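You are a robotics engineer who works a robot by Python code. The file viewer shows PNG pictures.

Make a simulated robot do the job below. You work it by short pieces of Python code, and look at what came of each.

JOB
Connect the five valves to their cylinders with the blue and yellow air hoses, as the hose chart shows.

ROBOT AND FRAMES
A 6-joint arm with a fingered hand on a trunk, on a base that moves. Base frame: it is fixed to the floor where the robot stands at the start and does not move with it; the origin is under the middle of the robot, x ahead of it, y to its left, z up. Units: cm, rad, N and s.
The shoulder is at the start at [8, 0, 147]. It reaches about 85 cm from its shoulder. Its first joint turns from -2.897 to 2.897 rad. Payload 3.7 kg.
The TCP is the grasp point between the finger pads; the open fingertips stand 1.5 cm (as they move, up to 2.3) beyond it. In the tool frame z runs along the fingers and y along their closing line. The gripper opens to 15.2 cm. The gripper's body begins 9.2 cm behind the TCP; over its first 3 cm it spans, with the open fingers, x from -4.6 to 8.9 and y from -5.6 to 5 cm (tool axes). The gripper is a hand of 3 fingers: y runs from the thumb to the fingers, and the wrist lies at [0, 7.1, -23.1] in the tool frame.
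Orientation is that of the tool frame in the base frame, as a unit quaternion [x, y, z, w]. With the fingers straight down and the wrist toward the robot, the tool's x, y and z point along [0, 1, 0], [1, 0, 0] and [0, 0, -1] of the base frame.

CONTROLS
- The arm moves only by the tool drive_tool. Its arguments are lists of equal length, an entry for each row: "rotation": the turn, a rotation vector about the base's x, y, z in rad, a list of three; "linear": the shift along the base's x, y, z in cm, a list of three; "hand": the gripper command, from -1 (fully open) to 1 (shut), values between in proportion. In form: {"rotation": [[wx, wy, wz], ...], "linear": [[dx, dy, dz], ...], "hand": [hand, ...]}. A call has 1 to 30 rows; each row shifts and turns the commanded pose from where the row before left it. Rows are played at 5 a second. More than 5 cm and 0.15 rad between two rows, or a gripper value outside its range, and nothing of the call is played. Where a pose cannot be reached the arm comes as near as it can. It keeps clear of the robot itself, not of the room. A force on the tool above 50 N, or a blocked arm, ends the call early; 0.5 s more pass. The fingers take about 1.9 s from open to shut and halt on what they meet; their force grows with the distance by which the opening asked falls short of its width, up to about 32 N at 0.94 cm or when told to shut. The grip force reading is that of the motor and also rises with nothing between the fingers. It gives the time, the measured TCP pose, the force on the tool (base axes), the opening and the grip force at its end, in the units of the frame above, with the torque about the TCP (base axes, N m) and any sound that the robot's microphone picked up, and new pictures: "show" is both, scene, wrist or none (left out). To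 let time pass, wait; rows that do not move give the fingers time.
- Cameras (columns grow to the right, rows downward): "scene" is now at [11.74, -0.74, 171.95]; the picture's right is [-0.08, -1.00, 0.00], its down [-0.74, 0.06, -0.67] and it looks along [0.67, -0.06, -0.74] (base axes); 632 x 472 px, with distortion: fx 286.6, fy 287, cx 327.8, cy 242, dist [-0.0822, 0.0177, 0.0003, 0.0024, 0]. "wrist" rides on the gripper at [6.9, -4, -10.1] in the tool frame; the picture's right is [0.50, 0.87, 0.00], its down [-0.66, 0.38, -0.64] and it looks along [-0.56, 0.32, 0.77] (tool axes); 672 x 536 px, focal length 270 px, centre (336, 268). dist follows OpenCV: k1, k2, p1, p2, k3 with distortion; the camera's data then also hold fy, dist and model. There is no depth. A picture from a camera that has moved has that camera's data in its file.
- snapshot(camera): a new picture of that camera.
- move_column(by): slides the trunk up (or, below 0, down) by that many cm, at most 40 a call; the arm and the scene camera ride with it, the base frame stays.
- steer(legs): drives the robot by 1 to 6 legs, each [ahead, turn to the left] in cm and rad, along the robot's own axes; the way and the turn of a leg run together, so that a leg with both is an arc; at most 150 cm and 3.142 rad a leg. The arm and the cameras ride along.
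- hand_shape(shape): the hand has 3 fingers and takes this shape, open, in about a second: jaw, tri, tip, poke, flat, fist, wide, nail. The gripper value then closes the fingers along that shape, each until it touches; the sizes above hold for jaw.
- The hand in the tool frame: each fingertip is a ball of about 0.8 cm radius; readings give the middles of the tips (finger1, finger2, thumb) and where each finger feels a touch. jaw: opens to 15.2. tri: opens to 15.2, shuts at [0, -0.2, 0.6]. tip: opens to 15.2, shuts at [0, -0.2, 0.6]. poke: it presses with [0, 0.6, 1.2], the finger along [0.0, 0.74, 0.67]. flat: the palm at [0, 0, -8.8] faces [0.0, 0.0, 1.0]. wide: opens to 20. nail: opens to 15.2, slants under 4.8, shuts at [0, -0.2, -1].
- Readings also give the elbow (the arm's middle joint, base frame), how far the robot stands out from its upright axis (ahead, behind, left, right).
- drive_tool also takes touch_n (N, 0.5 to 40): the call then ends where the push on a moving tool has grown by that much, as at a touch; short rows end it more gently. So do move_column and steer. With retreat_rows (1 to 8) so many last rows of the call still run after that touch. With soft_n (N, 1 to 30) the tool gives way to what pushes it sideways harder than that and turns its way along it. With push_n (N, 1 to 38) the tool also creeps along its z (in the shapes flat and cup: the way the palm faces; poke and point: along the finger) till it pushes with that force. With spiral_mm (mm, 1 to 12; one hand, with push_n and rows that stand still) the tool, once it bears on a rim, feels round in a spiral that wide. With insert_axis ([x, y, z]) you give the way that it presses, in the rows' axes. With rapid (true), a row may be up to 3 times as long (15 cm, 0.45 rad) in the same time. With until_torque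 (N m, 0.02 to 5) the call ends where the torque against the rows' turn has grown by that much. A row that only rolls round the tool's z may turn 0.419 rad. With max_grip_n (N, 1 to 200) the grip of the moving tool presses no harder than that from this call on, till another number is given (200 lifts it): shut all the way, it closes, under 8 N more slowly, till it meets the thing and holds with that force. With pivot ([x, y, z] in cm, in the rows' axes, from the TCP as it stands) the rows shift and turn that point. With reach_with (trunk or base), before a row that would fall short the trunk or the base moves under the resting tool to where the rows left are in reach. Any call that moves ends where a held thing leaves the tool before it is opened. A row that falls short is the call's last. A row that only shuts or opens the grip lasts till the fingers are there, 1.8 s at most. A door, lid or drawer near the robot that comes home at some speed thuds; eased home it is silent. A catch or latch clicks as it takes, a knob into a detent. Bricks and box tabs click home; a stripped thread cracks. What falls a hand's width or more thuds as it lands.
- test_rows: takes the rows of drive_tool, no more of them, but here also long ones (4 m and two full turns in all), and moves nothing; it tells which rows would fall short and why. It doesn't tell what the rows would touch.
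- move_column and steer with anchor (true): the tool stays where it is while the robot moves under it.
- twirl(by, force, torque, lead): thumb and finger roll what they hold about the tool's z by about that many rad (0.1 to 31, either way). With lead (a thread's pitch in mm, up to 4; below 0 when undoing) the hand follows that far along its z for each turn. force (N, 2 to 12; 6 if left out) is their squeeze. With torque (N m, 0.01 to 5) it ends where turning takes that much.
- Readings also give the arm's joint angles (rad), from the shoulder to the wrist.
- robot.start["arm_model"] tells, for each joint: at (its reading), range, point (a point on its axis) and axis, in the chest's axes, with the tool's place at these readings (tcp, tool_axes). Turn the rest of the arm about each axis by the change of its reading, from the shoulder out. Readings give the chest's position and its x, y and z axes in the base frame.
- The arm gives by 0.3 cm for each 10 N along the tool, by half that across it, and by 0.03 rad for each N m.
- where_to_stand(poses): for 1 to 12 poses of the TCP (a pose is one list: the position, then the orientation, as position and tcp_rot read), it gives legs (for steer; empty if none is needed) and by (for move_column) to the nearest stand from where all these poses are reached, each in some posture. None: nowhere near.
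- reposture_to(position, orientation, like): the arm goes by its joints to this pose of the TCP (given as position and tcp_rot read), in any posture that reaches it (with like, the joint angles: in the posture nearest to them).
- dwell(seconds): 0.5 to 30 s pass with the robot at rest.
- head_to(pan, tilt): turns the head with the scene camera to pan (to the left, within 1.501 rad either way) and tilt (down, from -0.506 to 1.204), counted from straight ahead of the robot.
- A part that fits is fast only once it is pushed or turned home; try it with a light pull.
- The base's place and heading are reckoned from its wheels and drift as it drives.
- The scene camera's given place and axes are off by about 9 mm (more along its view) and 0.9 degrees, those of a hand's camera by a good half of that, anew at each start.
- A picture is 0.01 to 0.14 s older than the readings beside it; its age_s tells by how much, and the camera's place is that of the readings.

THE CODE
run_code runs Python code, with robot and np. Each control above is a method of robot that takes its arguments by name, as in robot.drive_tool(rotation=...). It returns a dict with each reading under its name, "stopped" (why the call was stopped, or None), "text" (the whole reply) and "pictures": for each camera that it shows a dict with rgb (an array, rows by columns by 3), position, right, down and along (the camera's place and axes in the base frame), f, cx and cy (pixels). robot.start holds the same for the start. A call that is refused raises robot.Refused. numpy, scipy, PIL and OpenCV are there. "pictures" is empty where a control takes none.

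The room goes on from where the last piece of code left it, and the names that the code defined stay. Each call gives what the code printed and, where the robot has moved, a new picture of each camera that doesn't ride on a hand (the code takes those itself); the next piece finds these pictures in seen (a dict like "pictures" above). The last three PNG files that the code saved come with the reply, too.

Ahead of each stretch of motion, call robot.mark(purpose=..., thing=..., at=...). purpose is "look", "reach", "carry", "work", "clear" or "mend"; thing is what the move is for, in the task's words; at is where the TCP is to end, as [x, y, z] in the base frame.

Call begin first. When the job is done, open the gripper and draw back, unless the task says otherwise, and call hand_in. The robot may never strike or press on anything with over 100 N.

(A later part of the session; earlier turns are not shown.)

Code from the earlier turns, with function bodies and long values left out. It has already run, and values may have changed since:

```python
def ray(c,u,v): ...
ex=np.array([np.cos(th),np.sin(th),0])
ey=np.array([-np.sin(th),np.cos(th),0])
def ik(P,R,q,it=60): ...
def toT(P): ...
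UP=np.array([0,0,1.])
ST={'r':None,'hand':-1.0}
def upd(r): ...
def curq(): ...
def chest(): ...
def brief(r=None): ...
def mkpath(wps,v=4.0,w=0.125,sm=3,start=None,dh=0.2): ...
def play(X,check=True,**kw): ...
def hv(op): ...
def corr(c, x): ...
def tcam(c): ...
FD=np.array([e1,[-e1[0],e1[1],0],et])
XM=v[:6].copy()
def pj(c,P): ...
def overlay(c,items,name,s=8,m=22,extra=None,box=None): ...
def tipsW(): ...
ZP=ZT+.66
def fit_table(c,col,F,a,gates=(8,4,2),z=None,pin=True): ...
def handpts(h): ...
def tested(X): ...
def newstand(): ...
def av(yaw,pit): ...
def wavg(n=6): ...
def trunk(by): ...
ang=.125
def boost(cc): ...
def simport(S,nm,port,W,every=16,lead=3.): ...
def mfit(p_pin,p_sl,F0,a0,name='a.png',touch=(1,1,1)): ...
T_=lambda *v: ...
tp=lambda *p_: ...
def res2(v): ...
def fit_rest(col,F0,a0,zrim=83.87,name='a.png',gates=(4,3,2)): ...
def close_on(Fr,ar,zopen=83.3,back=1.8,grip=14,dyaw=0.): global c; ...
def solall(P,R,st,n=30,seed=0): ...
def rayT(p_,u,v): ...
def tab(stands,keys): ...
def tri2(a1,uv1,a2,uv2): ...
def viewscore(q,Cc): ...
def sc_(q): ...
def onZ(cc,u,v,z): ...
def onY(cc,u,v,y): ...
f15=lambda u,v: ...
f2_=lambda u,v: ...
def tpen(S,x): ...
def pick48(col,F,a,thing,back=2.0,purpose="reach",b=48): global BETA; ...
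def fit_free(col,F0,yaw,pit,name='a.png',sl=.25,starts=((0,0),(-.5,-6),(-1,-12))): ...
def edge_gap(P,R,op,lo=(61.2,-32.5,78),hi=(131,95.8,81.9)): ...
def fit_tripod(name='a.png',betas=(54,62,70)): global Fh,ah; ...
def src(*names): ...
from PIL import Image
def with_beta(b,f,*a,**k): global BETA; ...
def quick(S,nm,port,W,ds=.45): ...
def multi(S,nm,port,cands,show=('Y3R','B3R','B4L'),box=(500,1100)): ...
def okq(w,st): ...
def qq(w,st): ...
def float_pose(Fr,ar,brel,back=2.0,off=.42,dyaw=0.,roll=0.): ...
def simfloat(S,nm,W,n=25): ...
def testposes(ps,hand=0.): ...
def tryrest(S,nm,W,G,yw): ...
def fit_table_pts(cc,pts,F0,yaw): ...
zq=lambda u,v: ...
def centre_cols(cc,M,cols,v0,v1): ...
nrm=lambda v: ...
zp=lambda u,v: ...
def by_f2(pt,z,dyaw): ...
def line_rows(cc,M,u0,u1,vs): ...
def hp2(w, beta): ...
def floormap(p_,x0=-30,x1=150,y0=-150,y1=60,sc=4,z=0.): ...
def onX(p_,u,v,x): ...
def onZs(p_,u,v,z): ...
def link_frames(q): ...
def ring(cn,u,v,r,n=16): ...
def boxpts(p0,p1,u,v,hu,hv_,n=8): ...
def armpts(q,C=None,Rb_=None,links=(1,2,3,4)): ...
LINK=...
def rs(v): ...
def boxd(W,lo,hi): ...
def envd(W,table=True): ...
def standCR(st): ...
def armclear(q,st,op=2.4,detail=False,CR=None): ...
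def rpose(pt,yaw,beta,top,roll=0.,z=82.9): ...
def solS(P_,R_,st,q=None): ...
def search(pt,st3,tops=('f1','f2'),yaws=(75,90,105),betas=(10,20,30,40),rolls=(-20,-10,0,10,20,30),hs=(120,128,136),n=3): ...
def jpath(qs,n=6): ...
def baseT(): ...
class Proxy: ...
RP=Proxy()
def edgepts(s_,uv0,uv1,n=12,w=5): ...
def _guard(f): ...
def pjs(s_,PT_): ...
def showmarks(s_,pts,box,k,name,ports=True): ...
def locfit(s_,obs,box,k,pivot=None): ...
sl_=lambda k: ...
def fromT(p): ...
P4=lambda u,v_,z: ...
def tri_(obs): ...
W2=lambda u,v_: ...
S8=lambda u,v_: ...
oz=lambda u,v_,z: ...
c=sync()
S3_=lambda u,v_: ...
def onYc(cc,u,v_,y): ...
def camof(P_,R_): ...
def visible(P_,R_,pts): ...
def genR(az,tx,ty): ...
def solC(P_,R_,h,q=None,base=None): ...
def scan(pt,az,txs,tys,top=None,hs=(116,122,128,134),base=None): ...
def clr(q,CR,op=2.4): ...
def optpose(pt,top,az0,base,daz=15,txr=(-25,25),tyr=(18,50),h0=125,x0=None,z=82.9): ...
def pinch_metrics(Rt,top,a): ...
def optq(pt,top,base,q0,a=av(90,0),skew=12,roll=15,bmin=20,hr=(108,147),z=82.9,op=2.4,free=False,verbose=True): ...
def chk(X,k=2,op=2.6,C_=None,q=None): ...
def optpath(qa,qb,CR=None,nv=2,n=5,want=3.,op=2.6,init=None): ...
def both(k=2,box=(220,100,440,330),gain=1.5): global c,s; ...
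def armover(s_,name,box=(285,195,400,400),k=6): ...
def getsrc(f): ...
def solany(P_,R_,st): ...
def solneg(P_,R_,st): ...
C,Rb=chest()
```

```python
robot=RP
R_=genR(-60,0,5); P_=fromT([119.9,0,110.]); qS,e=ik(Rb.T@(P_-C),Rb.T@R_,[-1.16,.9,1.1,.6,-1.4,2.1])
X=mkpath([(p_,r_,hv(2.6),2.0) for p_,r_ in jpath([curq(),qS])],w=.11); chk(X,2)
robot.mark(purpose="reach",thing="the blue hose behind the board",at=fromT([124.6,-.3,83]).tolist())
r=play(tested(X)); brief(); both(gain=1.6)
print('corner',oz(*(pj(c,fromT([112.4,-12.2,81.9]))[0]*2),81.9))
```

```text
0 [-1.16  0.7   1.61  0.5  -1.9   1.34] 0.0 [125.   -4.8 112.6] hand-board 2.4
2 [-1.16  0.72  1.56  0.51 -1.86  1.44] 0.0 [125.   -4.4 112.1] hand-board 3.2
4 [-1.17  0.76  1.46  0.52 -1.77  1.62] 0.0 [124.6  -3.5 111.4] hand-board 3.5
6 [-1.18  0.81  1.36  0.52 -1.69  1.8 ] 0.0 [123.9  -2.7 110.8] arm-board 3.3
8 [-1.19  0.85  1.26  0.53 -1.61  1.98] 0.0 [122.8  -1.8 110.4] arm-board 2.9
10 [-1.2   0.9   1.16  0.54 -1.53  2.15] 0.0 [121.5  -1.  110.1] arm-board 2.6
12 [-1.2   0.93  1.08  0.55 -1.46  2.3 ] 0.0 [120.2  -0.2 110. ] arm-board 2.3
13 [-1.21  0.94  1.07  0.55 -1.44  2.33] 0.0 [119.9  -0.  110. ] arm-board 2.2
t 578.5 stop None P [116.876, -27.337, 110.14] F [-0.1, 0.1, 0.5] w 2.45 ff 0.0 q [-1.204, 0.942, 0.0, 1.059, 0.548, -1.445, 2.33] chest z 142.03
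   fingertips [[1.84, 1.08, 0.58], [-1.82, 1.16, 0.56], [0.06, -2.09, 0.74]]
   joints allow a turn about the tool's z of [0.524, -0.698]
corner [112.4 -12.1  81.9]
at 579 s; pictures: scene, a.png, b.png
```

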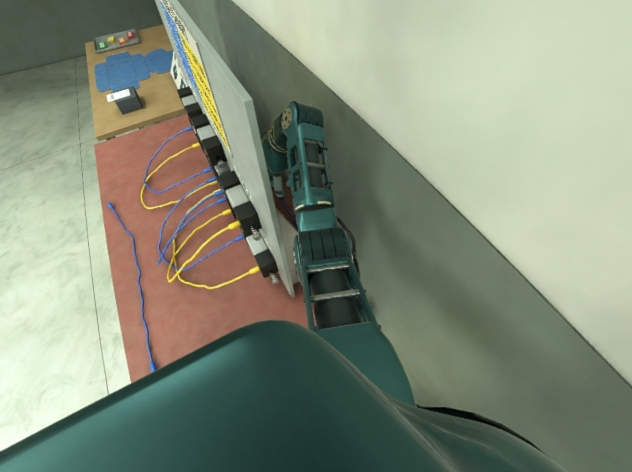

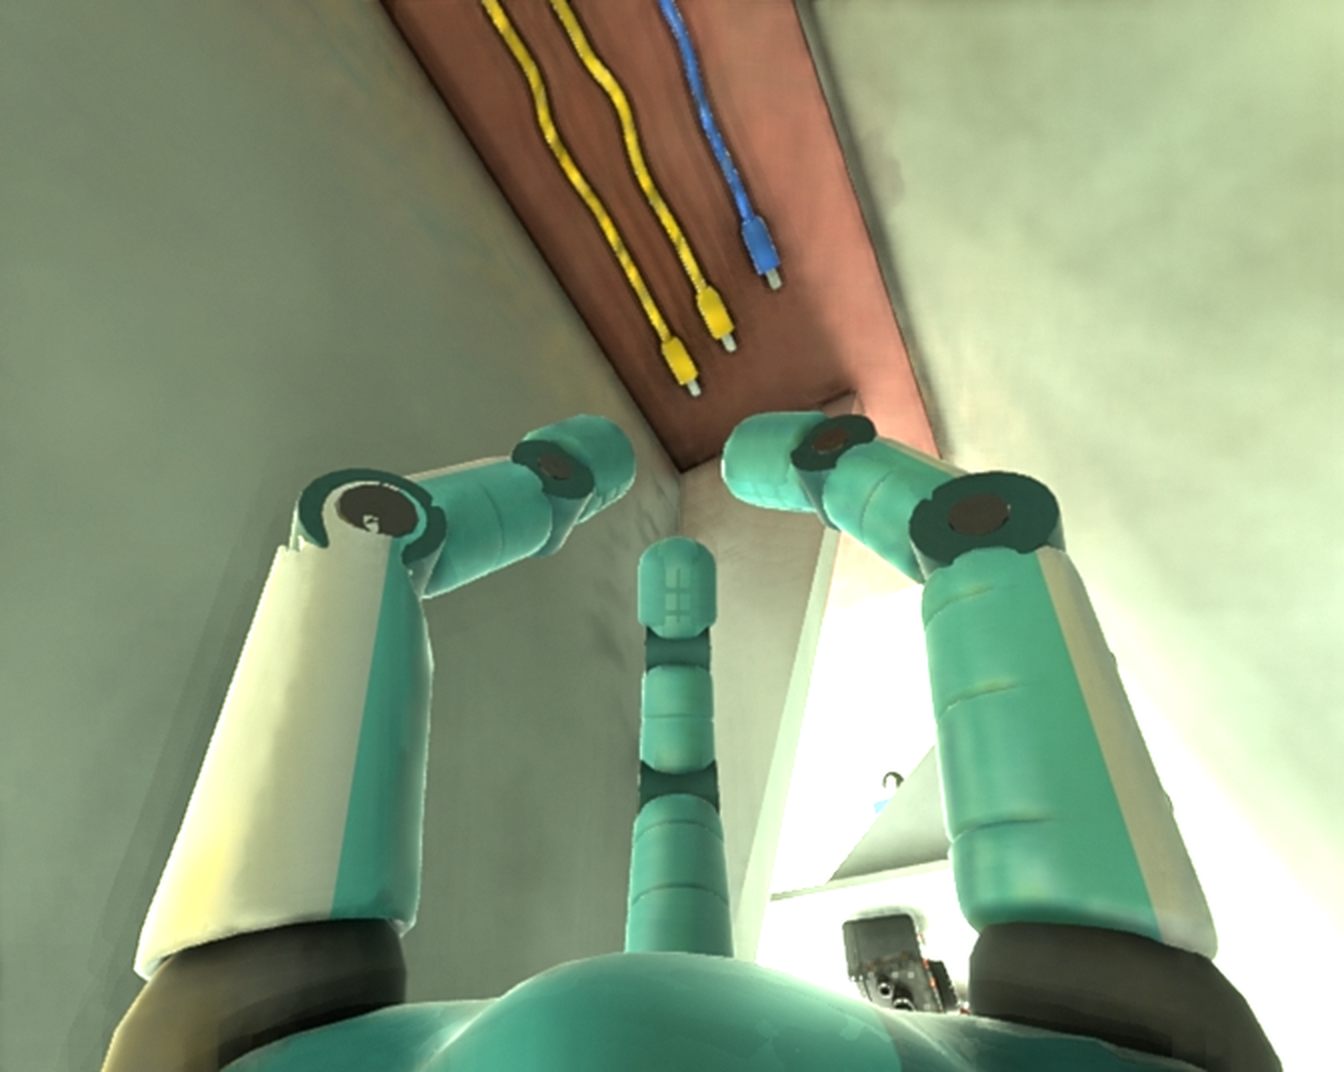

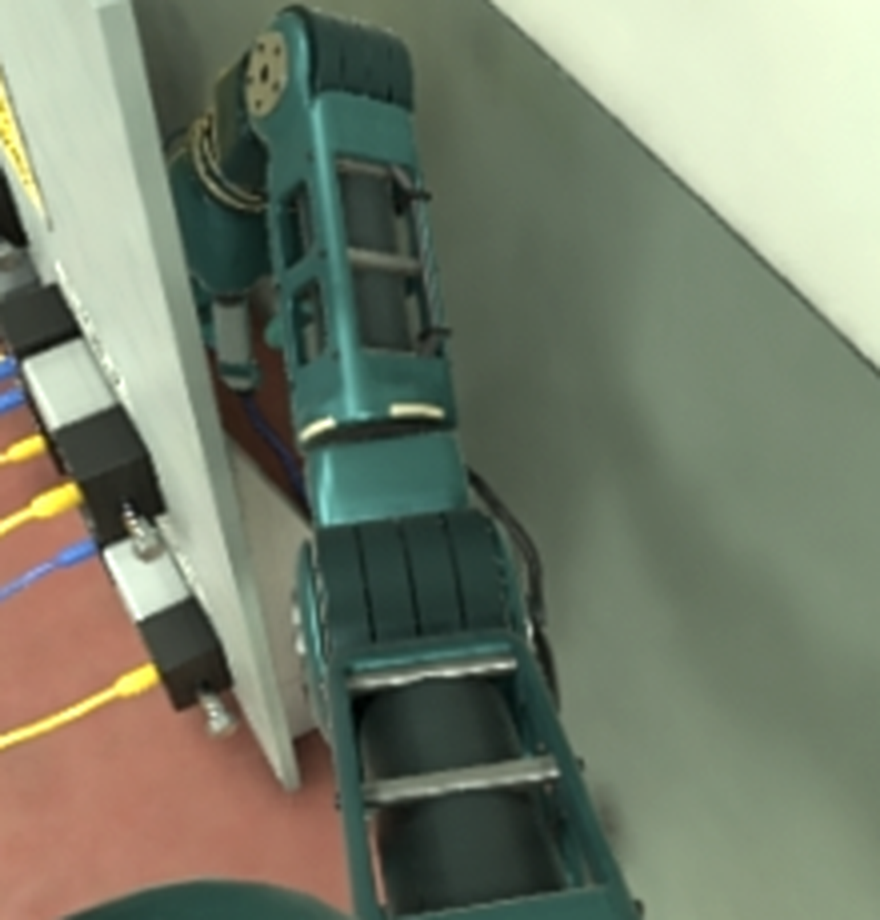

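```python
robot=RP
print('corner',oz(682,473,81.9),'board',oz(380,2,81.9),'back edge',oz(797,2,81.9),oz(935,450,81.9),'toe',oz(855,392,81.9))
for nm,p_ in dict(Ya=[(687,382),(672,343)],Yb=[(724,335),(706,292)],Bc=[(768,270),(751,222)]).items(): print(nm,[oz(*u,ZP) for u in p_])
r=upd(robot.hand_shape(shape='nail')); ST['hand']=-1.; brief()
r=upd(robot.drive_tool(rotation=[[0,0,0]]*5,linear=[[0,0,-.4]]*5,hand=np.linspace(-.6,hv(2.6),5).tolist())); ST['hand']=hv(2.6); brief(); both(gain=1.4)
```

```text
corner [112.2 -12.   81.9] board [112.   19.8  81.9] back edge [130.7   8.8  81.9] [130.2 -19.5  81.9] toe [126.5 -12.2  81.9]
Ya [array([116.3,  -5.5,  82.6]), array([116.8,  -2.6,  82.6])]
Yb [array([120.1,  -3.9,  82.6]), array([120.3,  -0.9,  82.6])]
Bc [array([124.3,  -1.7,  82.6]), array([124.5,   1.2,  82.6])]
t 579.4 stop None P [116.876, -27.367, 110.11] F [0.21, -0.7, -0.1] w 14.35 ff 0.1 q [-1.204, 0.941, 0.0, 1.061, 0.548, -1.445, 2.328] chest z 142.03
   fingertips [[7.19, 4.09, 0.68], [-7.2, 4.08, 0.71], [-0.03, -8.39, 0.7]]
t 581.0 stop None P [116.724, -27.209, 108.09] F [0.19, 0.4, 0.1] w 7.18 ff 0.0 q [-1.206, 0.918, 0.0, 1.03, 0.552, -1.398, 2.302] chest z 142.03
   fingertips [[3.23, 1.79, -0.34], [-3.3, 1.9, -0.2], [0.02, -5.02, 0.61]]
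   joints allow a turn about the tool's z of [0.524, -0.698]
at 582 s; pictures: scene, a.png, b.png
```

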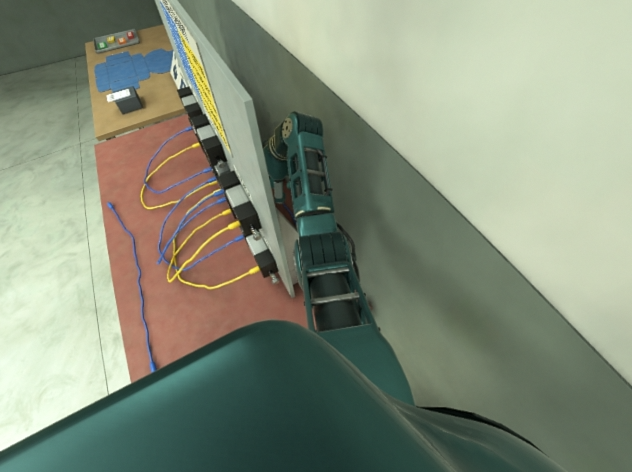

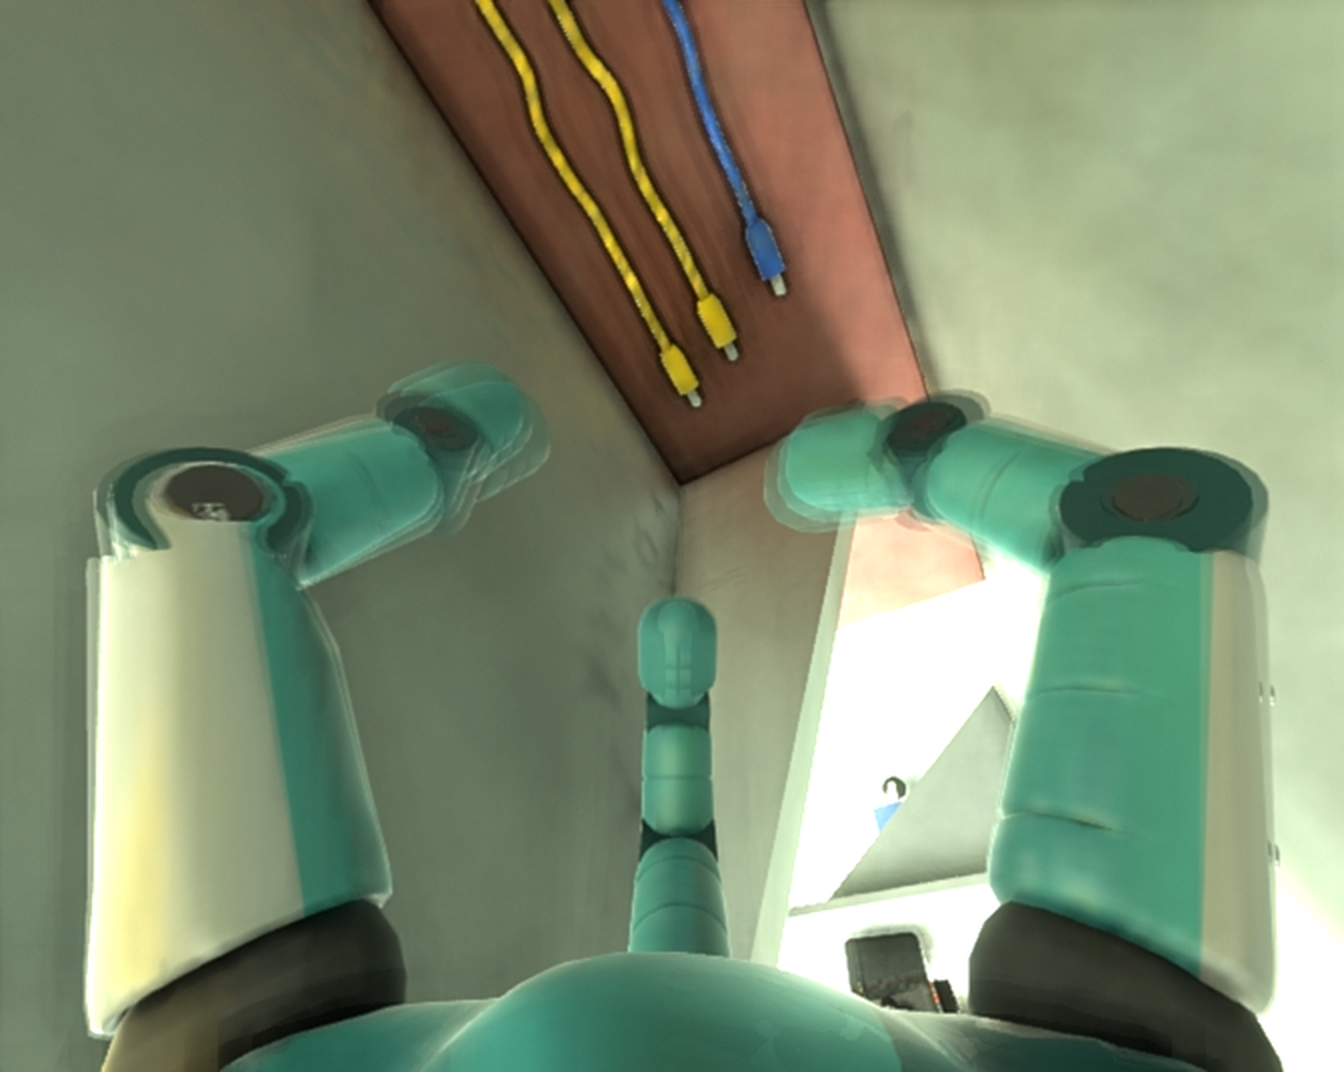

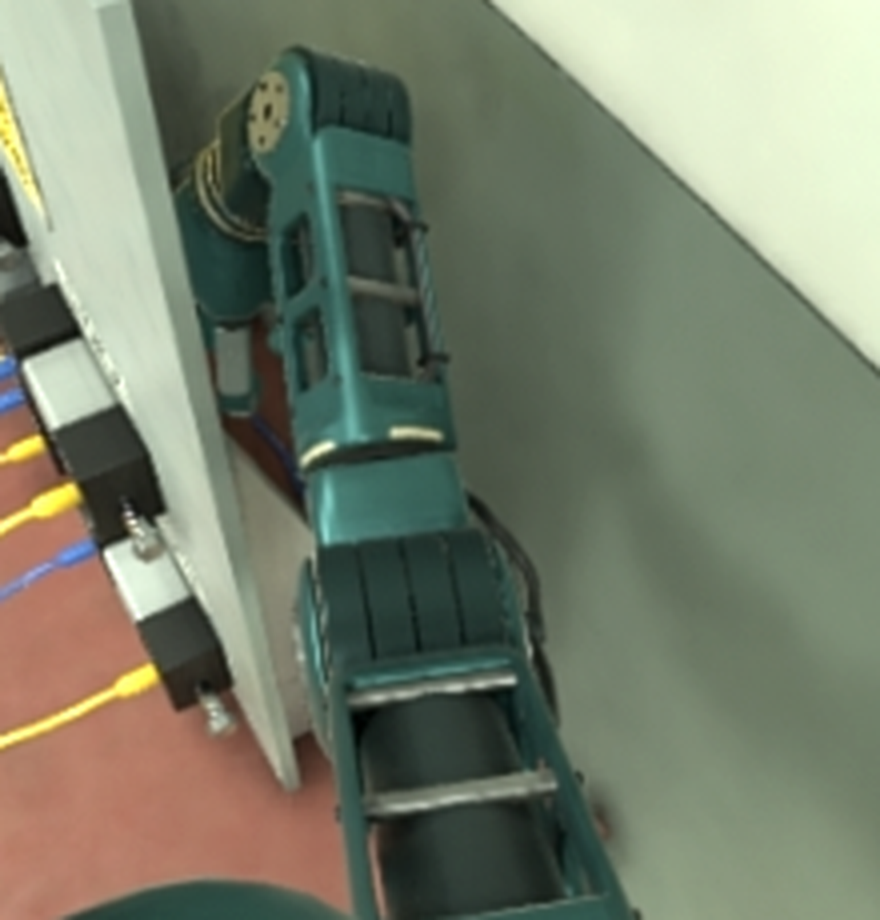

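```python
robot=RP
r=robot.snapshot(camera='wrist'); print({k:v for k,v in r.items() if k not in('pictures','text')})
c=wavg(4); Image.fromarray(c['rgb']).crop((100,160,580,400)).resize((1440,720),Image.LANCZOS).save('a.png')
```

```text
{'stopped': None, 'taken': ''}
at 582 s; pictures: a.png
```

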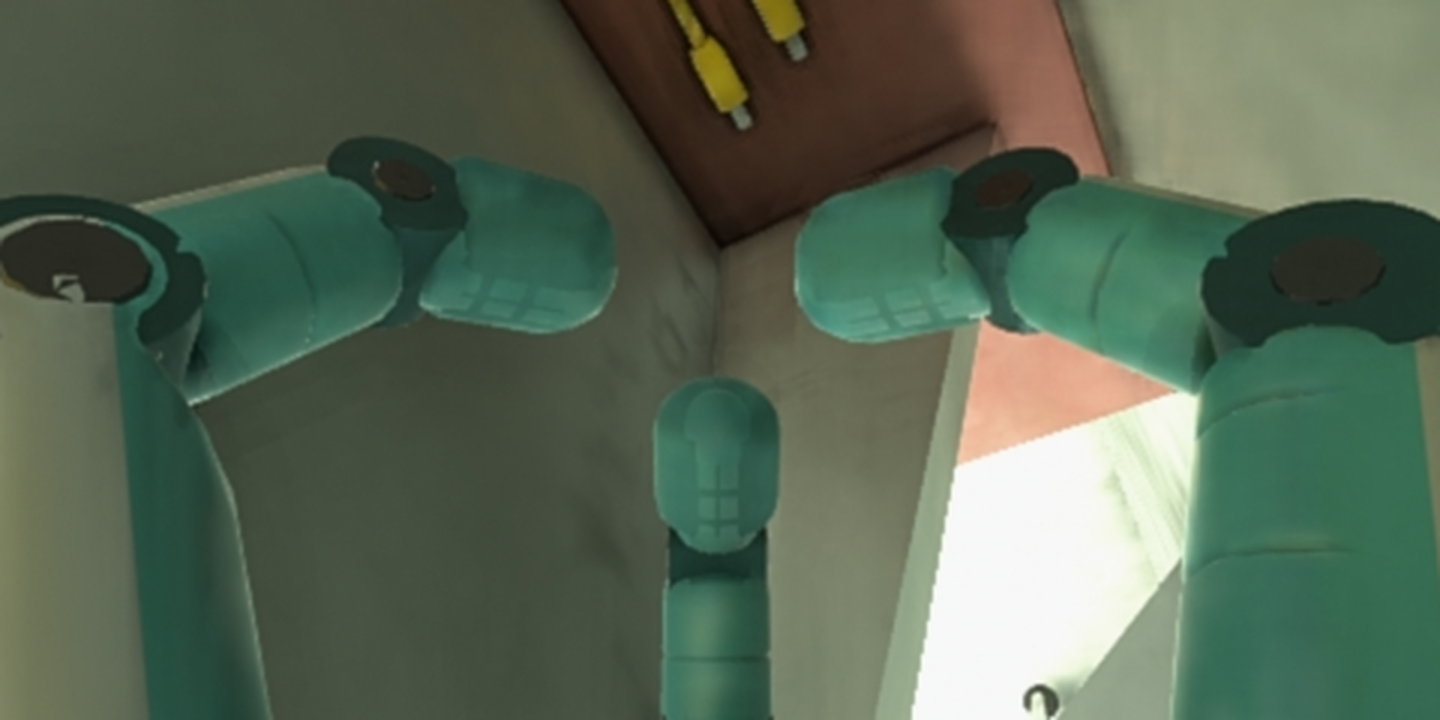

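```python
robot=RP
cam=corr(tcam(ST['w']),XM); print(FD)
def onfinger(i,u,v_,off=.95):
    n_=np.cross(FD[i],[0,0,1.]); n_*=np.sign(n_@cam['position']); d=ray(cam,u,v_); X_=cam['position']+d*(off-n_@cam['position'])/(n_@d); return np.round([X_@FD[i],X_[2]],2)
N3=lambda u,v_:(u/3+99.67,v_/3+159.67)
print('nail thumb dip',onfinger(2,*N3(402,178),.85),'pip',onfinger(2,*N3(75,262)),'f1 dip',onfinger(0,*N3(1005,187),.85),'pip',onfinger(0,*N3(1325,268)))
print('jaw thumb dip',onfinger(2,*W2(553,465),.85),'pip',onfinger(2,*W2(378,509)),'f1 dip',onfinger(0,*W2(829,440),.85),'pip',onfinger(0,*W2(977,514)))
print('tips',onfinger(2,*N3(545,255),0),onfinger(0,*N3(865,262),0))
```

```text
[[ 0.87  0.5   0.  ]
 [-0.87  0.5   0.  ]
 [ 0.   -1.    0.  ]]
nail thumb dip [ 4.53 -1.76] pip [ 6.19 -4.65] f1 dip [ 4.18 -1.62] pip [ 5.92 -4.5 ]
jaw thumb dip [ 3.09 -1.42] pip [ 5.   -4.13] f1 dip [ 3.61 -0.97] pip [ 4.9  -4.13]
tips [ 2.65 -0.82] [ 2.27 -0.69]
at 582 s; pictures: none, as the robot has not moved
```

```python
robot=RP
handpts_jaw=handpts; ST['shape']='nail'
def handpts(h):
    if ST.get('shape')!='nail': return handpts_jaw(h)
    rho=(1-h)/2*7.6+.85; pts=[]
    for i in range(3):
        for r_,z_,rad in ((rho,-.8,.85),(rho+2.05,-1.68,.9),(5.3+.33*rho,-4.55,1.15),((5.3+.33*rho+3.8)/2,-7.,1.2),(3.8,-9.5,1.6)): pts.append([*(FD[i]*r_+UP*z_),rad])
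    return np.array(pts+[[0,0,-11.8,4.6],[7.3,-4.2,-10.8,2.0],[0,2.6,-17.7,4.2],[0,7.1,-23.1,5.5]])
LINK[3][:,1]*=3.0/3.4
NP=np.array([.5*.866,.25,-.8])   # where the sleeve's middle sits in the nail grip (tool axes)
def nailpose(pt,az,tx,ty,z=82.85):
    R_=genR(az,tx,ty); return fromT([pt[0],pt[1],z])-R_@NP,R_
PB=dict(Bc=(124.45,-.25),Yb=(120.25,-2.45),Ya=(116.65,-4.05))
for nm,txs in (('Bc',(-9,-6,-3,0)),('Yb',(-3,0,3,6)),('Ya',(4,7,10,13))):
  print(nm,txs)
  for ty in (0,4,8):
    row=[]
    for tx in txs:
        P_,R_=nailpose(PB[nm],-60,tx,ty); best=(-9,'',0); q=np.array([-1.16,1.,.6,.6,-1.1,1.9])
        for h in range(118,140,2):
            C_=C.copy(); C_[2]=h; q_,e=ik(Rb.T@(P_-C_),Rb.T@R_,q,it=30)
            if e>.02 or q_[2]<.42: break
            q=q_; o=clr(q,(C_,Rb),3.4); k=min(o,key=o.get)
            if o[k]>=best[0]-1e-3: best=(o[k],k,h)
        row.append('%5.1f %-11s %3d'%best)
    print('  ty',ty,' | '.join(row))
```

```text
Bc (-9, -6, -3, 0)
  ty 0  -0.5 arm-gusset  120 |  -0.6 arm-gusset  120 |  -0.3 arm-gusset  122 |  -0.2 arm-wall    118
  ty 4  -0.6 arm-gusset  120 |  -0.1 arm-gusset  128 |   0.2 arm-gusset  126 |  -0.2 arm-wall    118
  ty 8  -0.6 arm-gusset  118 |   0.2 arm-gusset  130 |   0.5 hand-wall   128 |  -0.2 arm-wall    128
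Yb (-3, 0, 3, 6)
  ty 0  -0.7 arm-gusset  128 |  -0.5 arm-gusset  126 |  -0.5 arm-gusset  128 |   0.2 arm-gusset  128
  ty 4  -0.7 arm-gusset  122 |  -0.6 arm-gusset  124 |  -0.2 arm-gusset  130 |   0.4 arm-gusset  130
  ty 8  -0.7 arm-gusset  118 |  -0.6 arm-gusset  120 |   0.1 arm-gusset  134 |   0.8 arm-gusset  132
Ya (4, 7, 10, 13)
  ty 0  -0.8 arm-gusset  120 |  -0.7 arm-gusset  120 |  -0.6 arm-gusset  120 |  -0.0 arm-gusset  132
  ty 4  -0.9 arm-gusset  136 |  -0.7 arm-gusset  118 |  -0.5 arm-gusset  134 |   0.2 arm-gusset  134
  ty 8  -0.8 arm-gusset  136 |  -0.7 arm-gusset  132 |  -0.7 arm-gusset  132 |  -0.1 arm-gusset  132
at 582 s; pictures: none, as the robot has not moved
```

```python
robot=RP
def nailscan(nm,base,azs,txs,tys):
  print(nm,base,txs)
  for az in azs:
   for ty in tys:
    row=[]
    for tx in txs:
        P_,R_=nailpose(PB[nm],az,tx,ty); best=(-9,'',0); q=np.array([-1.28,.9,.9,.6,-1.2,2.1])
        for h in range(124,144,2):
            C_,Rb_=standCR((*base,h)); q_,e=ik(Rb_.T@(P_-C_),Rb_.T@R_,q,it=30)
            if e>.02 or q_[2]<.40: break
            q=q_; o=clr(q,(C_,Rb_),3.4); k=min(o,key=o.get)
            if o[k]>=best[0]-1e-3: best=(o[k],k,h)
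        row.append('%5.1f %-11s %3d'%best)
    print('  az',az,'ty',ty,' | '.join(row))
bD=(103,-59.45,.25)
nailscan('Bc',bD,(-52,-60),(-9,-6,-3,0),(0,4,8)); nailscan('Yb',bD,(-52,-60),(-3,0,3,6),(0,4,8)); nailscan('Ya',bD,(-52,-60),(4,7,10,13),(0,4))
```

```text
Bc (103, -59.45, 0.25) (-9, -6, -3, 0)
  az -52 ty 0   0.2 arm-gusset  130 |   0.7 arm-gusset  128 |   0.2 arm-wall    124 |  -1.0 arm-wall    124
  az -52 ty 4   0.5 arm-gusset  132 |   0.7 hand-wall   132 |   0.2 arm-wall    124 |  -1.0 arm-wall    124
  az -52 ty 8   0.7 arm-gusset  134 |   0.7 hand-wall   134 |   0.2 arm-wall    124 |  -1.0 arm-wall    124
  az -60 ty 0  -0.4 arm-gusset  130 |   0.4 arm-gusset  130 |   0.5 hand-wall   130 |  -0.1 arm-wall    124
  az -60 ty 4  -0.2 arm-gusset  132 |   0.6 arm-gusset  132 |   0.5 hand-wall   132 |  -0.1 arm-wall    124
  az -60 ty 8  -0.1 arm-gusset  134 |   0.7 hand-wall   134 |   0.5 hand-wall   134 |  -0.1 arm-wall    124
Yb (103, -59.45, 0.25) (-3, 0, 3, 6)
  az -52 ty 0  -0.6 arm-gusset  124 |   0.1 arm-gusset  134 |   0.7 arm-gusset  132 |   0.9 arm-wall    126
  az -52 ty 4  -0.6 arm-gusset  124 |   0.3 arm-gusset  136 |   0.9 arm-gusset  134 |   0.9 arm-wall    134
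  az -52 ty 8  -0.4 arm-gusset  138 |   0.6 arm-gusset  138 |   1.2 arm-gusset  136 |   1.1 arm-wall    136
  az -60 ty 0  -0.6 arm-gusset  134 |  -0.6 arm-gusset  134 |   0.3 arm-gusset  134 |   1.4 arm-gusset  134
  az -60 ty 4  -0.5 arm-gusset  134 |  -0.5 arm-gusset  136 |   0.5 arm-gusset  136 |   1.6 arm-gusset  136
  az -60 ty 8  -0.7 arm-gusset  138 |  -0.3 arm-gusset  138 |   0.8 arm-gusset  138 |   1.4 arm-gusset  136
Ya (103, -59.45, 0.25) (4, 7, 10, 13)
  az -52 ty 0  -0.9 hand-board  124 |  -0.7 hand-board  136 |  -0.5 hand-board  134 |  -0.2 hand-board  134
  az -52 ty 4  -0.9 hand-board  138 |  -0.6 hand-board  138 |  -0.4 hand-board  136 |  -0.2 hand-board  136
  az -60 ty 0  -0.6 arm-gusset  138 |  -0.5 arm-gusset  134 |  -0.2 arm-gusset  136 |   0.5 hand-board  136
  az -60 ty 4  -0.6 arm-gusset  140 |  -0.6 arm-gusset  126 |  -0.0 arm-gusset  138 |   0.4 hand-board  136
at 582 s; pictures: none, as the robot has not moved
```

```python
robot=RP
robot.mark(purpose="reach",thing="the blue hose behind the board",at=fromT([124.4,-.3,83]).tolist())
r=upd(robot.steer(legs=[[6.3,0]],anchor=True)); newstand(); brief(); print(baseT(),toT(chest()[0])); both(gain=1.4)
for nm,W_ in (('corner',(112.4,-12.2,81.9)),('toe',(127,-12.5,81.9)),('Bc',(124.45,-1.7,82.56)),('Yb',(120.25,-3.9,82.56)),('Ya',(116.6,-5.5,82.56))): print(nm,(pj(c,fromT(W_))[0]*2+.5).round())
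```

```text
t 583.9 stop None P [116.596, -27.341, 108.18] F [-1.41, 0.48, -0.4] w 2.73 ff 0.1 q [-1.319, 0.846, 0.0, 1.183, 0.483, -1.417, 2.433] chest z 142.18
   fingertips [[1.92, 1.06, -1.01], [-1.79, 1.02, -1.04], [-0.09, -2.1, -1.01]]
[102.29 -59.55   0.13] [102.18 -59.46 142.18]
corner [687. 485.]
toe [873. 400.]
Bc [776. 272.]
Yb [730. 340.]
Ya [692. 388.]
at 584 s; pictures: scene, a.png, b.png
```

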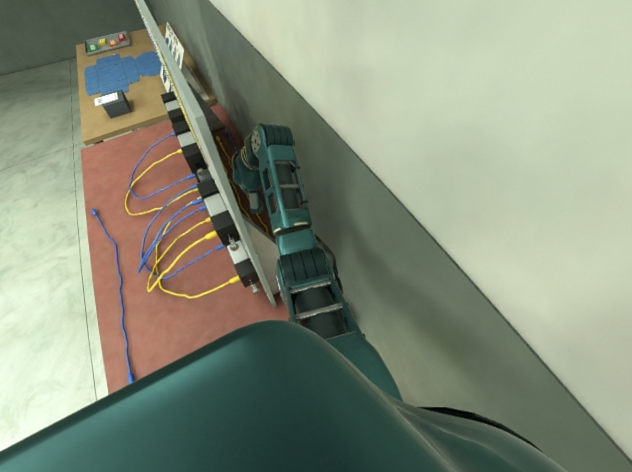

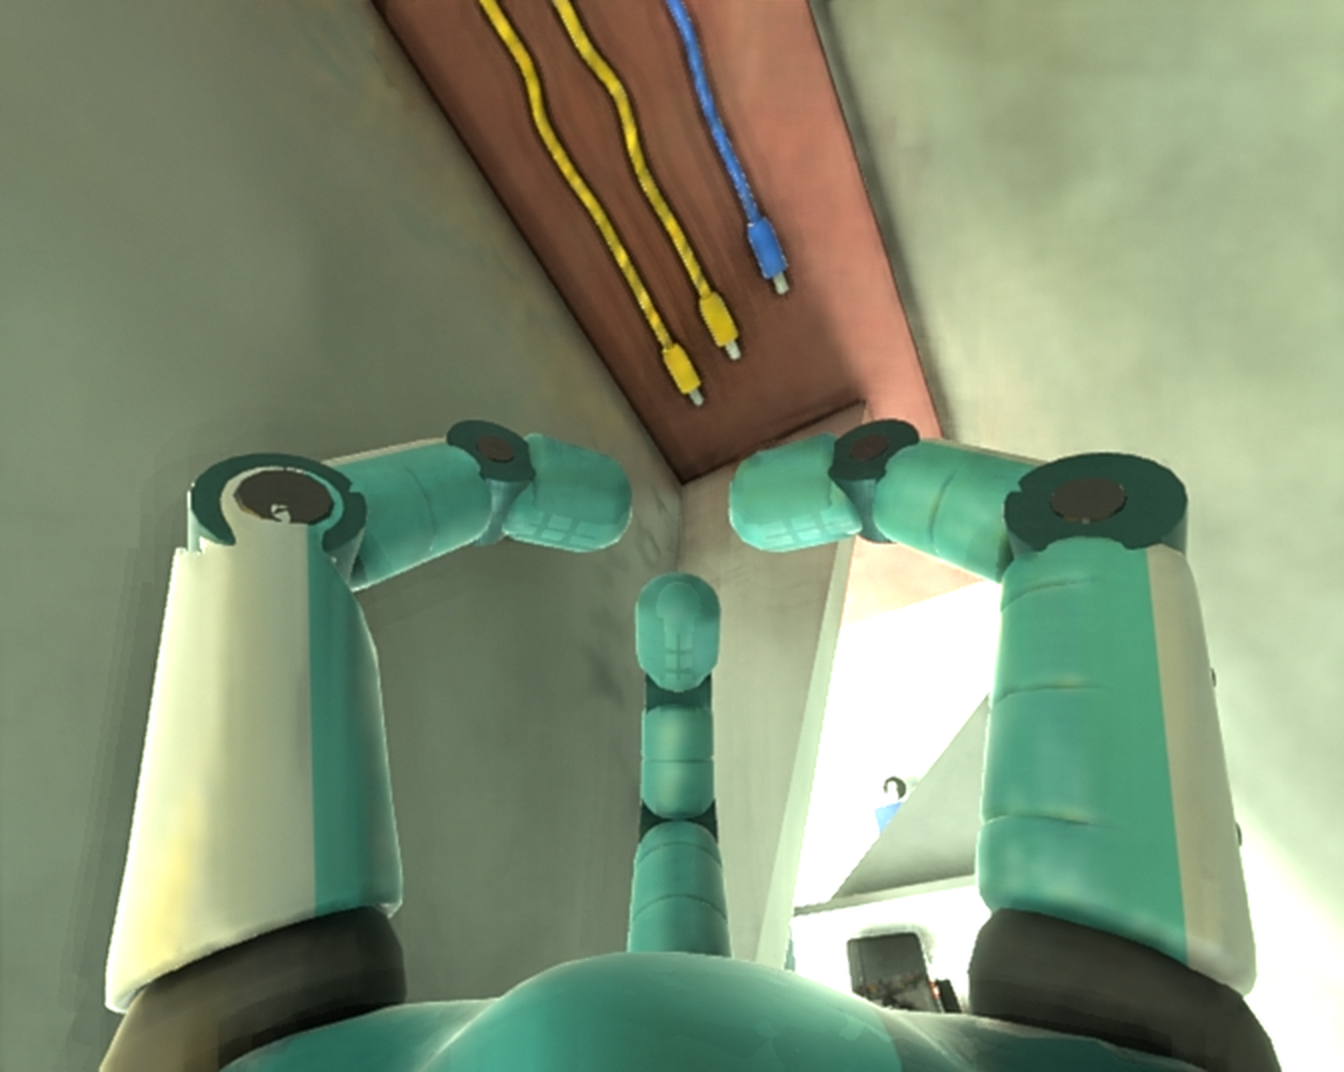

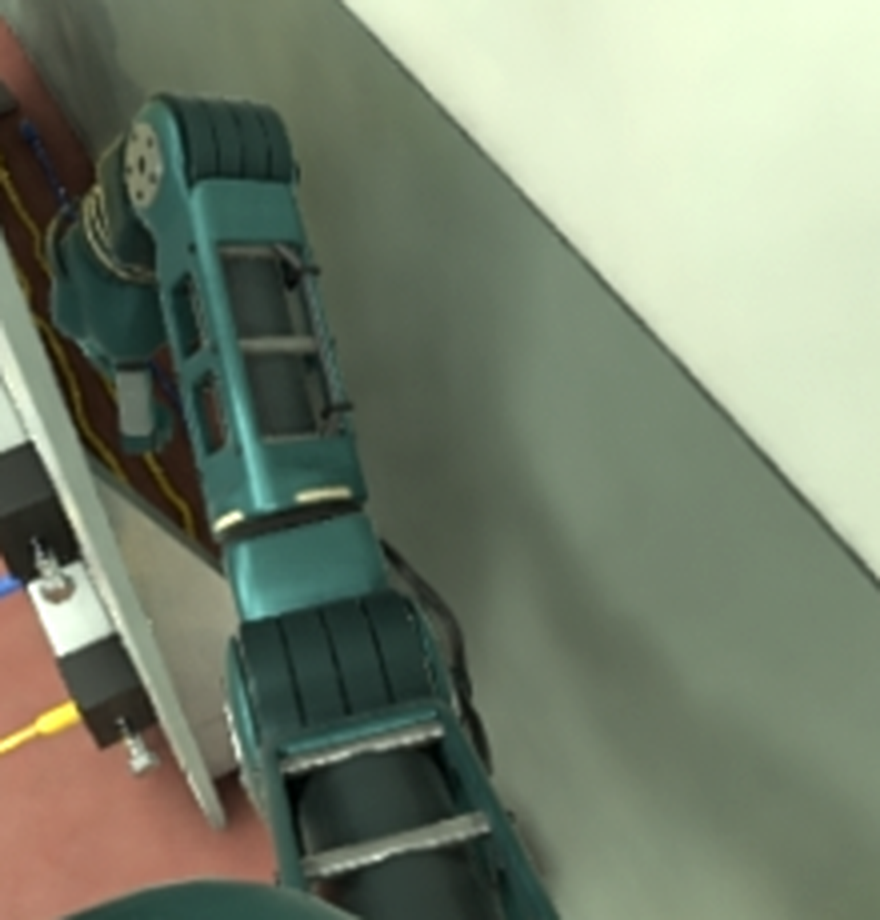

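```python
robot=RP
NP=np.array([.55*.866,.275,-1.0]); C,Rb=chest()
_h0=handpts
def handpts(h):
    if ST.get('shape')!='nail': return handpts_jaw(h)
    rho=(1-h)/2*7.6+.83; pts=[]
    for i in range(3):
        for r_,z_,rad in ((rho,-1.,.85),(rho+2.15,-1.68,.9),(5.3+.33*rho,-4.55,1.15),((5.3+.33*rho+3.8)/2,-7.,1.2),(3.8,-9.5,1.6)): pts.append([*(FD[i]*r_+UP*z_),rad])
    return np.array(pts+[[0,0,-11.8,4.6],[7.3,-4.2,-10.8,2.0],[0,2.6,-17.7,4.2],[0,7.1,-23.1,5.5]])
Pg,Rg=nailpose(PB['Bc'],-57,-5,2); by=-11.5
X=mkpath([(Pg+(2.4-by)*UP,Rg,hv(3.2),2.0)],w=.1); qs=chk(X,2,3.2)
for dz in (0,-4,-8,by):
    o=clr(qs[-1],(C+dz*UP,Rb),3.2); print(dz,{k:round(float(v),1) for k,v in o.items() if v<3})
chk(mkpath([(Pg-.4*UP,Rg,None,1)],start=(Pg+2.4*UP,Rg),sm=1),1,3.2,C_=C+by*UP,q=qs[-1]);
```

```text
0 [-1.32  0.85  1.18  0.48 -1.42  2.43] 0.0 [119.8  -0.  108.2] hand-board 2.7
2 [-1.31  0.84  1.13  0.49 -1.38  2.39] 0.0 [120.4  -0.1 106.4] hand-board 3.2
4 [-1.3   0.83  1.02  0.49 -1.29  2.31] 0.0 [121.6  -0.1 102.8] hand-wall 2.9
6 [-1.29  0.84  0.86  0.5  -1.19  2.21] 0.0 [122.8  -0.2  99.3] hand-wall 1.8
8 [-1.28  0.88  0.68  0.52 -1.08  2.11] 0.0 [123.8  -0.2  96.3] hand-wall 0.9
9 [-1.28  0.89  0.63  0.52 -1.05  2.09] 0.0 [124.   -0.2  95.7] hand-wall 0.7
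0 {'arm-wall': 1.5, 'hand-wall': 0.7}
-4 {'arm-wall': 1.5, 'hand-wall': 0.7}
-8 {'arm-gusset': 2.4, 'arm-wall': 1.5, 'hand-wall': 0.7}
-11.5 {'arm-gusset': 1.3, 'arm-wall': 1.5, 'hand-wall': 0.7}
0 [-1.28  0.89  0.63  0.52 -1.05  2.09] 0.0 [124.   -0.2  84.2] hand-wall 0.7
1 [-1.28  0.91  0.57  0.54 -1.01  2.06] 0.0 [124.   -0.2  83.3] hand-wall 0.7
2 [-1.28  0.93  0.47  0.56 -0.95  2.02] 0.0 [124.   -0.2  82.3] hand-wall 0.7
3 [-1.28  1.    0.3   0.61 -0.86  1.93] 0.0 [124.   -0.2  81.4] hand-wall 0.7
3 [-1.28  1.    0.3   0.61 -0.86  1.93] 0.0 [124.   -0.2  81.4] hand-wall 0.7
at 584 s; pictures: none, as the robot has not moved
```

```python
robot=RP
Pg,Rg=nailpose(PB['Bc'],-56,-5,2.5)
for by in (-12,-13,-14):
    for dz in (2.4,0,-.4):
        C_=C+by*UP; q,e=ik(Rb.T@(Pg+dz*UP-C_),Rb.T@Rg,qs[-1]); print(by,dz,q.round(2),{k:round(float(v),1) for k,v in clr(q,(C_,Rb),3.2).items() if v<2})
by=-13.
X=mkpath([(Pg+(2.6-by)*UP-.3*ex,Rg,hv(3.2),1.8)],w=.1)
r=play(tested(X)); brief()
assert not r['stopped']
trunk(by); both(gain=1.5)
```

```text
-12 2.4 [-1.27  0.88  0.68  0.53 -1.08  2.08] {'arm-gusset': 1.3, 'arm-wall': 1.4, 'hand-wall': 0.7}
-12 0 [-1.27  0.92  0.49  0.57 -0.96  1.99] {'arm-gusset': 0.9, 'arm-wall': 1.3, 'hand-wall': 0.7}
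-12 -0.4 [-1.27  0.94  0.44  0.59 -0.93  1.97] {'arm-gusset': 0.9, 'arm-wall': 1.3, 'hand-wall': 0.7}
-13 2.4 [-1.27  0.87  0.73  0.52 -1.12  2.11] {'arm-gusset': 1.2, 'arm-wall': 1.4, 'hand-wall': 0.7}
-13 0 [-1.27  0.9   0.58  0.55 -1.02  2.04] {'arm-gusset': 0.7, 'arm-wall': 1.4, 'hand-wall': 0.7}
-13 -0.4 [-1.27  0.91  0.55  0.56 -1.    2.02] {'arm-gusset': 0.6, 'arm-wall': 1.4, 'hand-wall': 0.7}
-14 2.4 [-1.27  0.87  0.78  0.51 -1.16  2.13] {'arm-gusset': 1.1, 'arm-wall': 1.4, 'hand-wall': 0.7}
-14 0 [-1.27  0.88  0.65  0.53 -1.07  2.07] {'arm-gusset': 0.5, 'arm-wall': 1.4, 'hand-wall': 0.7}
-14 -0.4 [-1.27  0.89  0.63  0.54 -1.05  2.06] {'arm-gusset': 0.5, 'arm-wall': 1.4, 'hand-wall': 0.7}
t 586.0 stop None P [120.484, -28.556, 97.36] F [-0.41, 0.49, -0.1] w 3.2 ff 0.1 q [-1.281, 0.864, 0.0, 0.754, 0.504, -1.136, 2.122] chest z 142.2
   fingertips [[2.1, 1.2, -1.03], [-2.06, 1.11, -0.99], [-0.06, -2.41, -1.0]]
   joints allow a turn about the tool's z of [0.698, -0.349]
t 588.0 stop None P [120.523, -28.495, 84.43] F [1.0, -0.09, -0.2] w 3.2 ff 0.2 q [-1.281, 0.867, 0.0, 0.744, 0.504, -1.131, 2.121] chest z 129.2
   fingertips [[2.1, 1.2, -1.03], [-2.06, 1.11, -0.99], [-0.06, -2.41, -1.0]]
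at 588 s; pictures: scene, a.png, b.png
```

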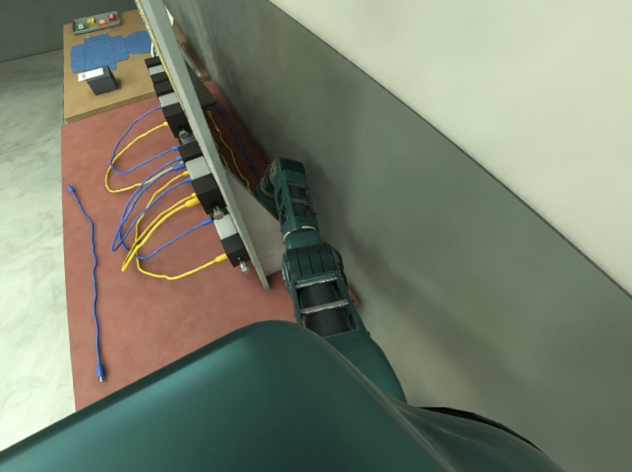

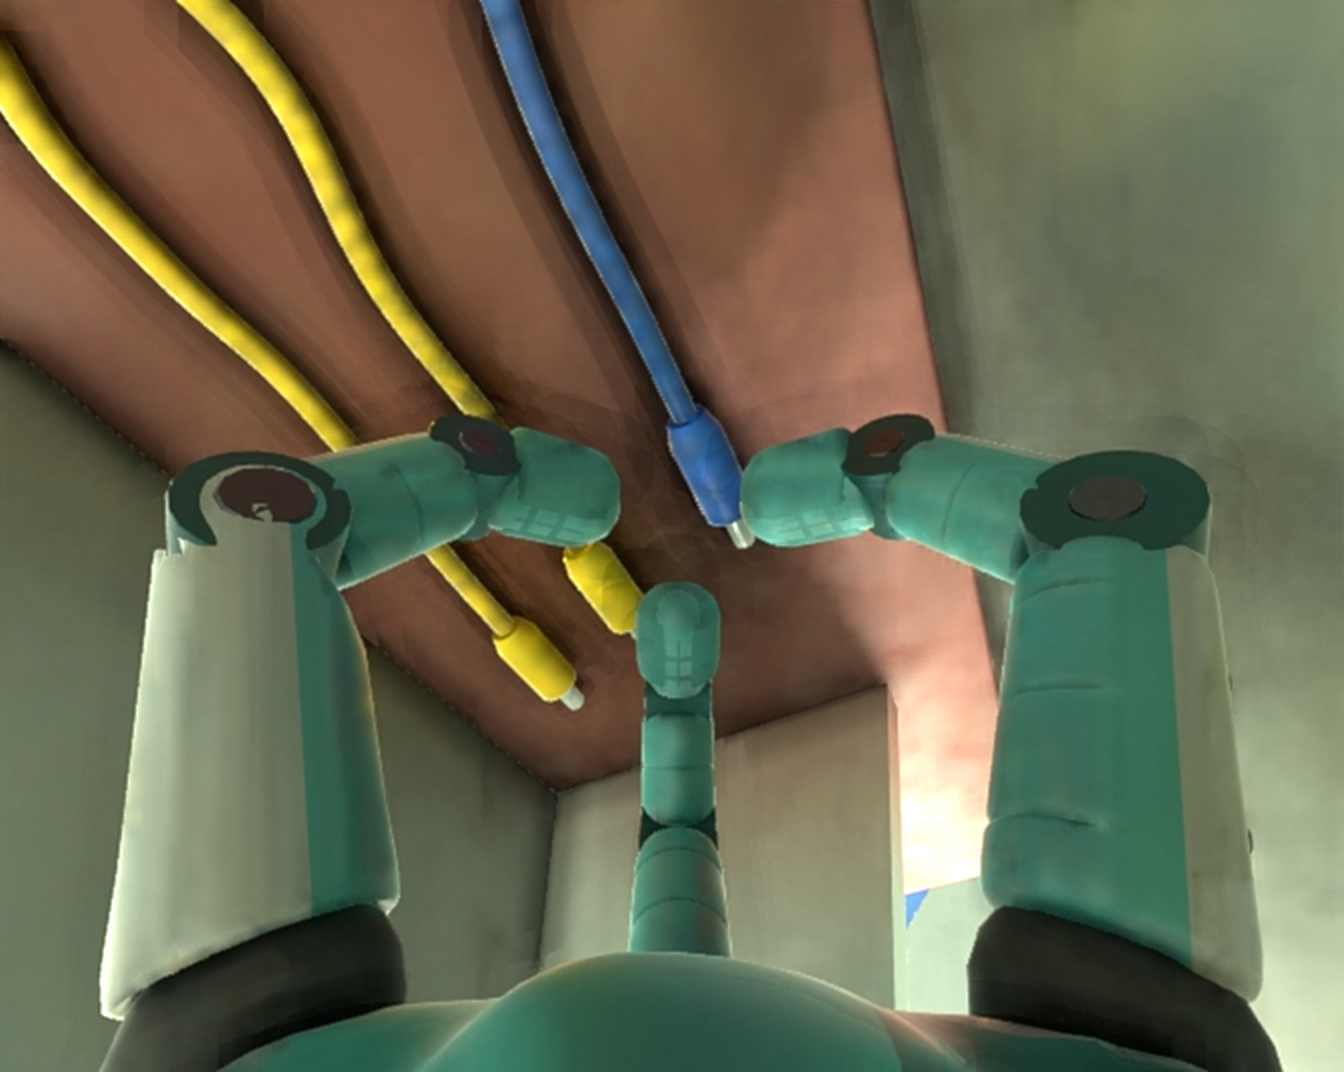

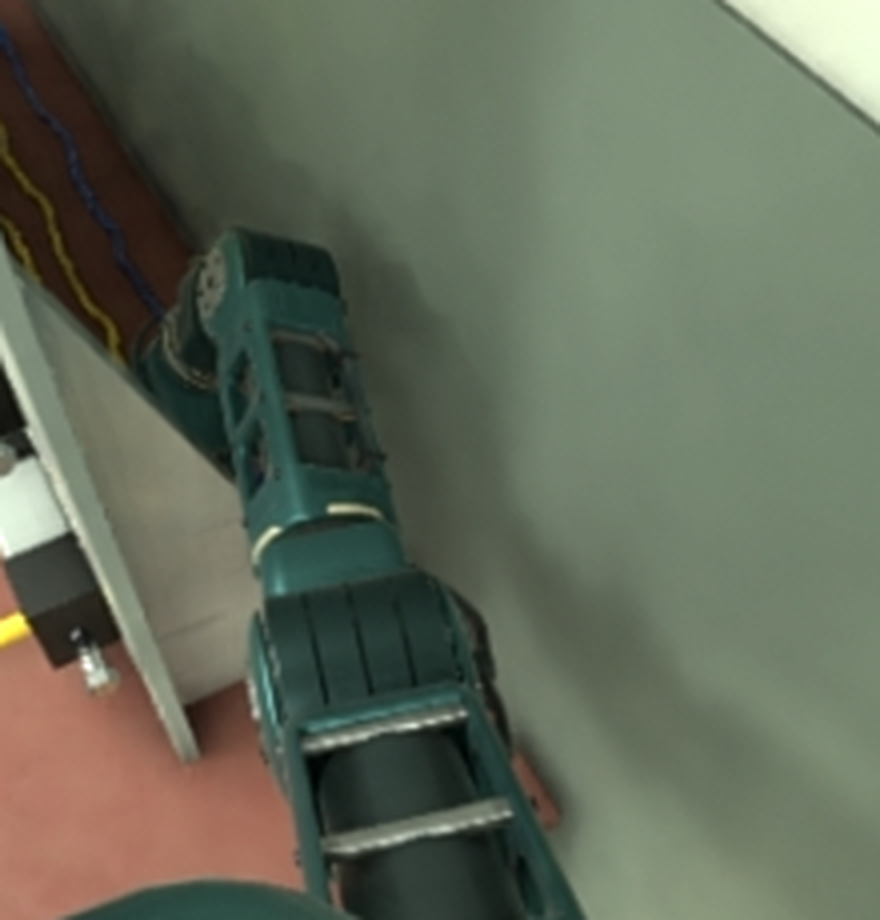

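```python
robot=RP
c=wavg(4); ST['w']['tips']=ST['r']['fingertips']; cb=boost(c); PL={}; ov=[]
for nm,col,F0 in (('Bc','B',(124.45,-1.7)),('Yb','Y',(120.25,-3.9)),('Ya','Y',(116.6,-5.5))):
    F_,a_,q_,e=fit_table(c,col,fromT([*F0,ZP]),-ey,gates=(9,5,3,2)); PL[nm]=(F_,a_); ov.append((F_,a_,q_)); print(nm,toT(F_),ang(toT(a_)),round(e,2),len(q_))
overlay(cb,ov,'a.png',6,box=(230,180,400,370),extra=[[t] for t in tipsW()]); print(toT(tipsW()))
print('corner',oz(556,792,81.9),'toe',oz(887,683,81.9),'back edge',oz(868,2,81.9),oz(945,420,81.9),'board',oz(2,340,81.9))
```

```text
Bc [124.7   -1.82  82.56] [-92.03  -0.  ] 0.56 85
Yb [120.49  -3.93  82.56] [-91.3  -0. ] 0.79 105
Ya [117.    -5.48  82.56] [-90.51  -0.  ] 0.6 139
[[126.13  -0.12  85.71]
 [122.67  -2.38  85.26]
 [122.33   1.66  85.4 ]]
corner [112.6 -12.   81.9] toe [126.9 -12.1  81.9] back edge [130.7   6.2  81.9] [130.6  -2.4  81.9] board [112.4   9.1  81.9]
at 588 s; pictures: a.png
```

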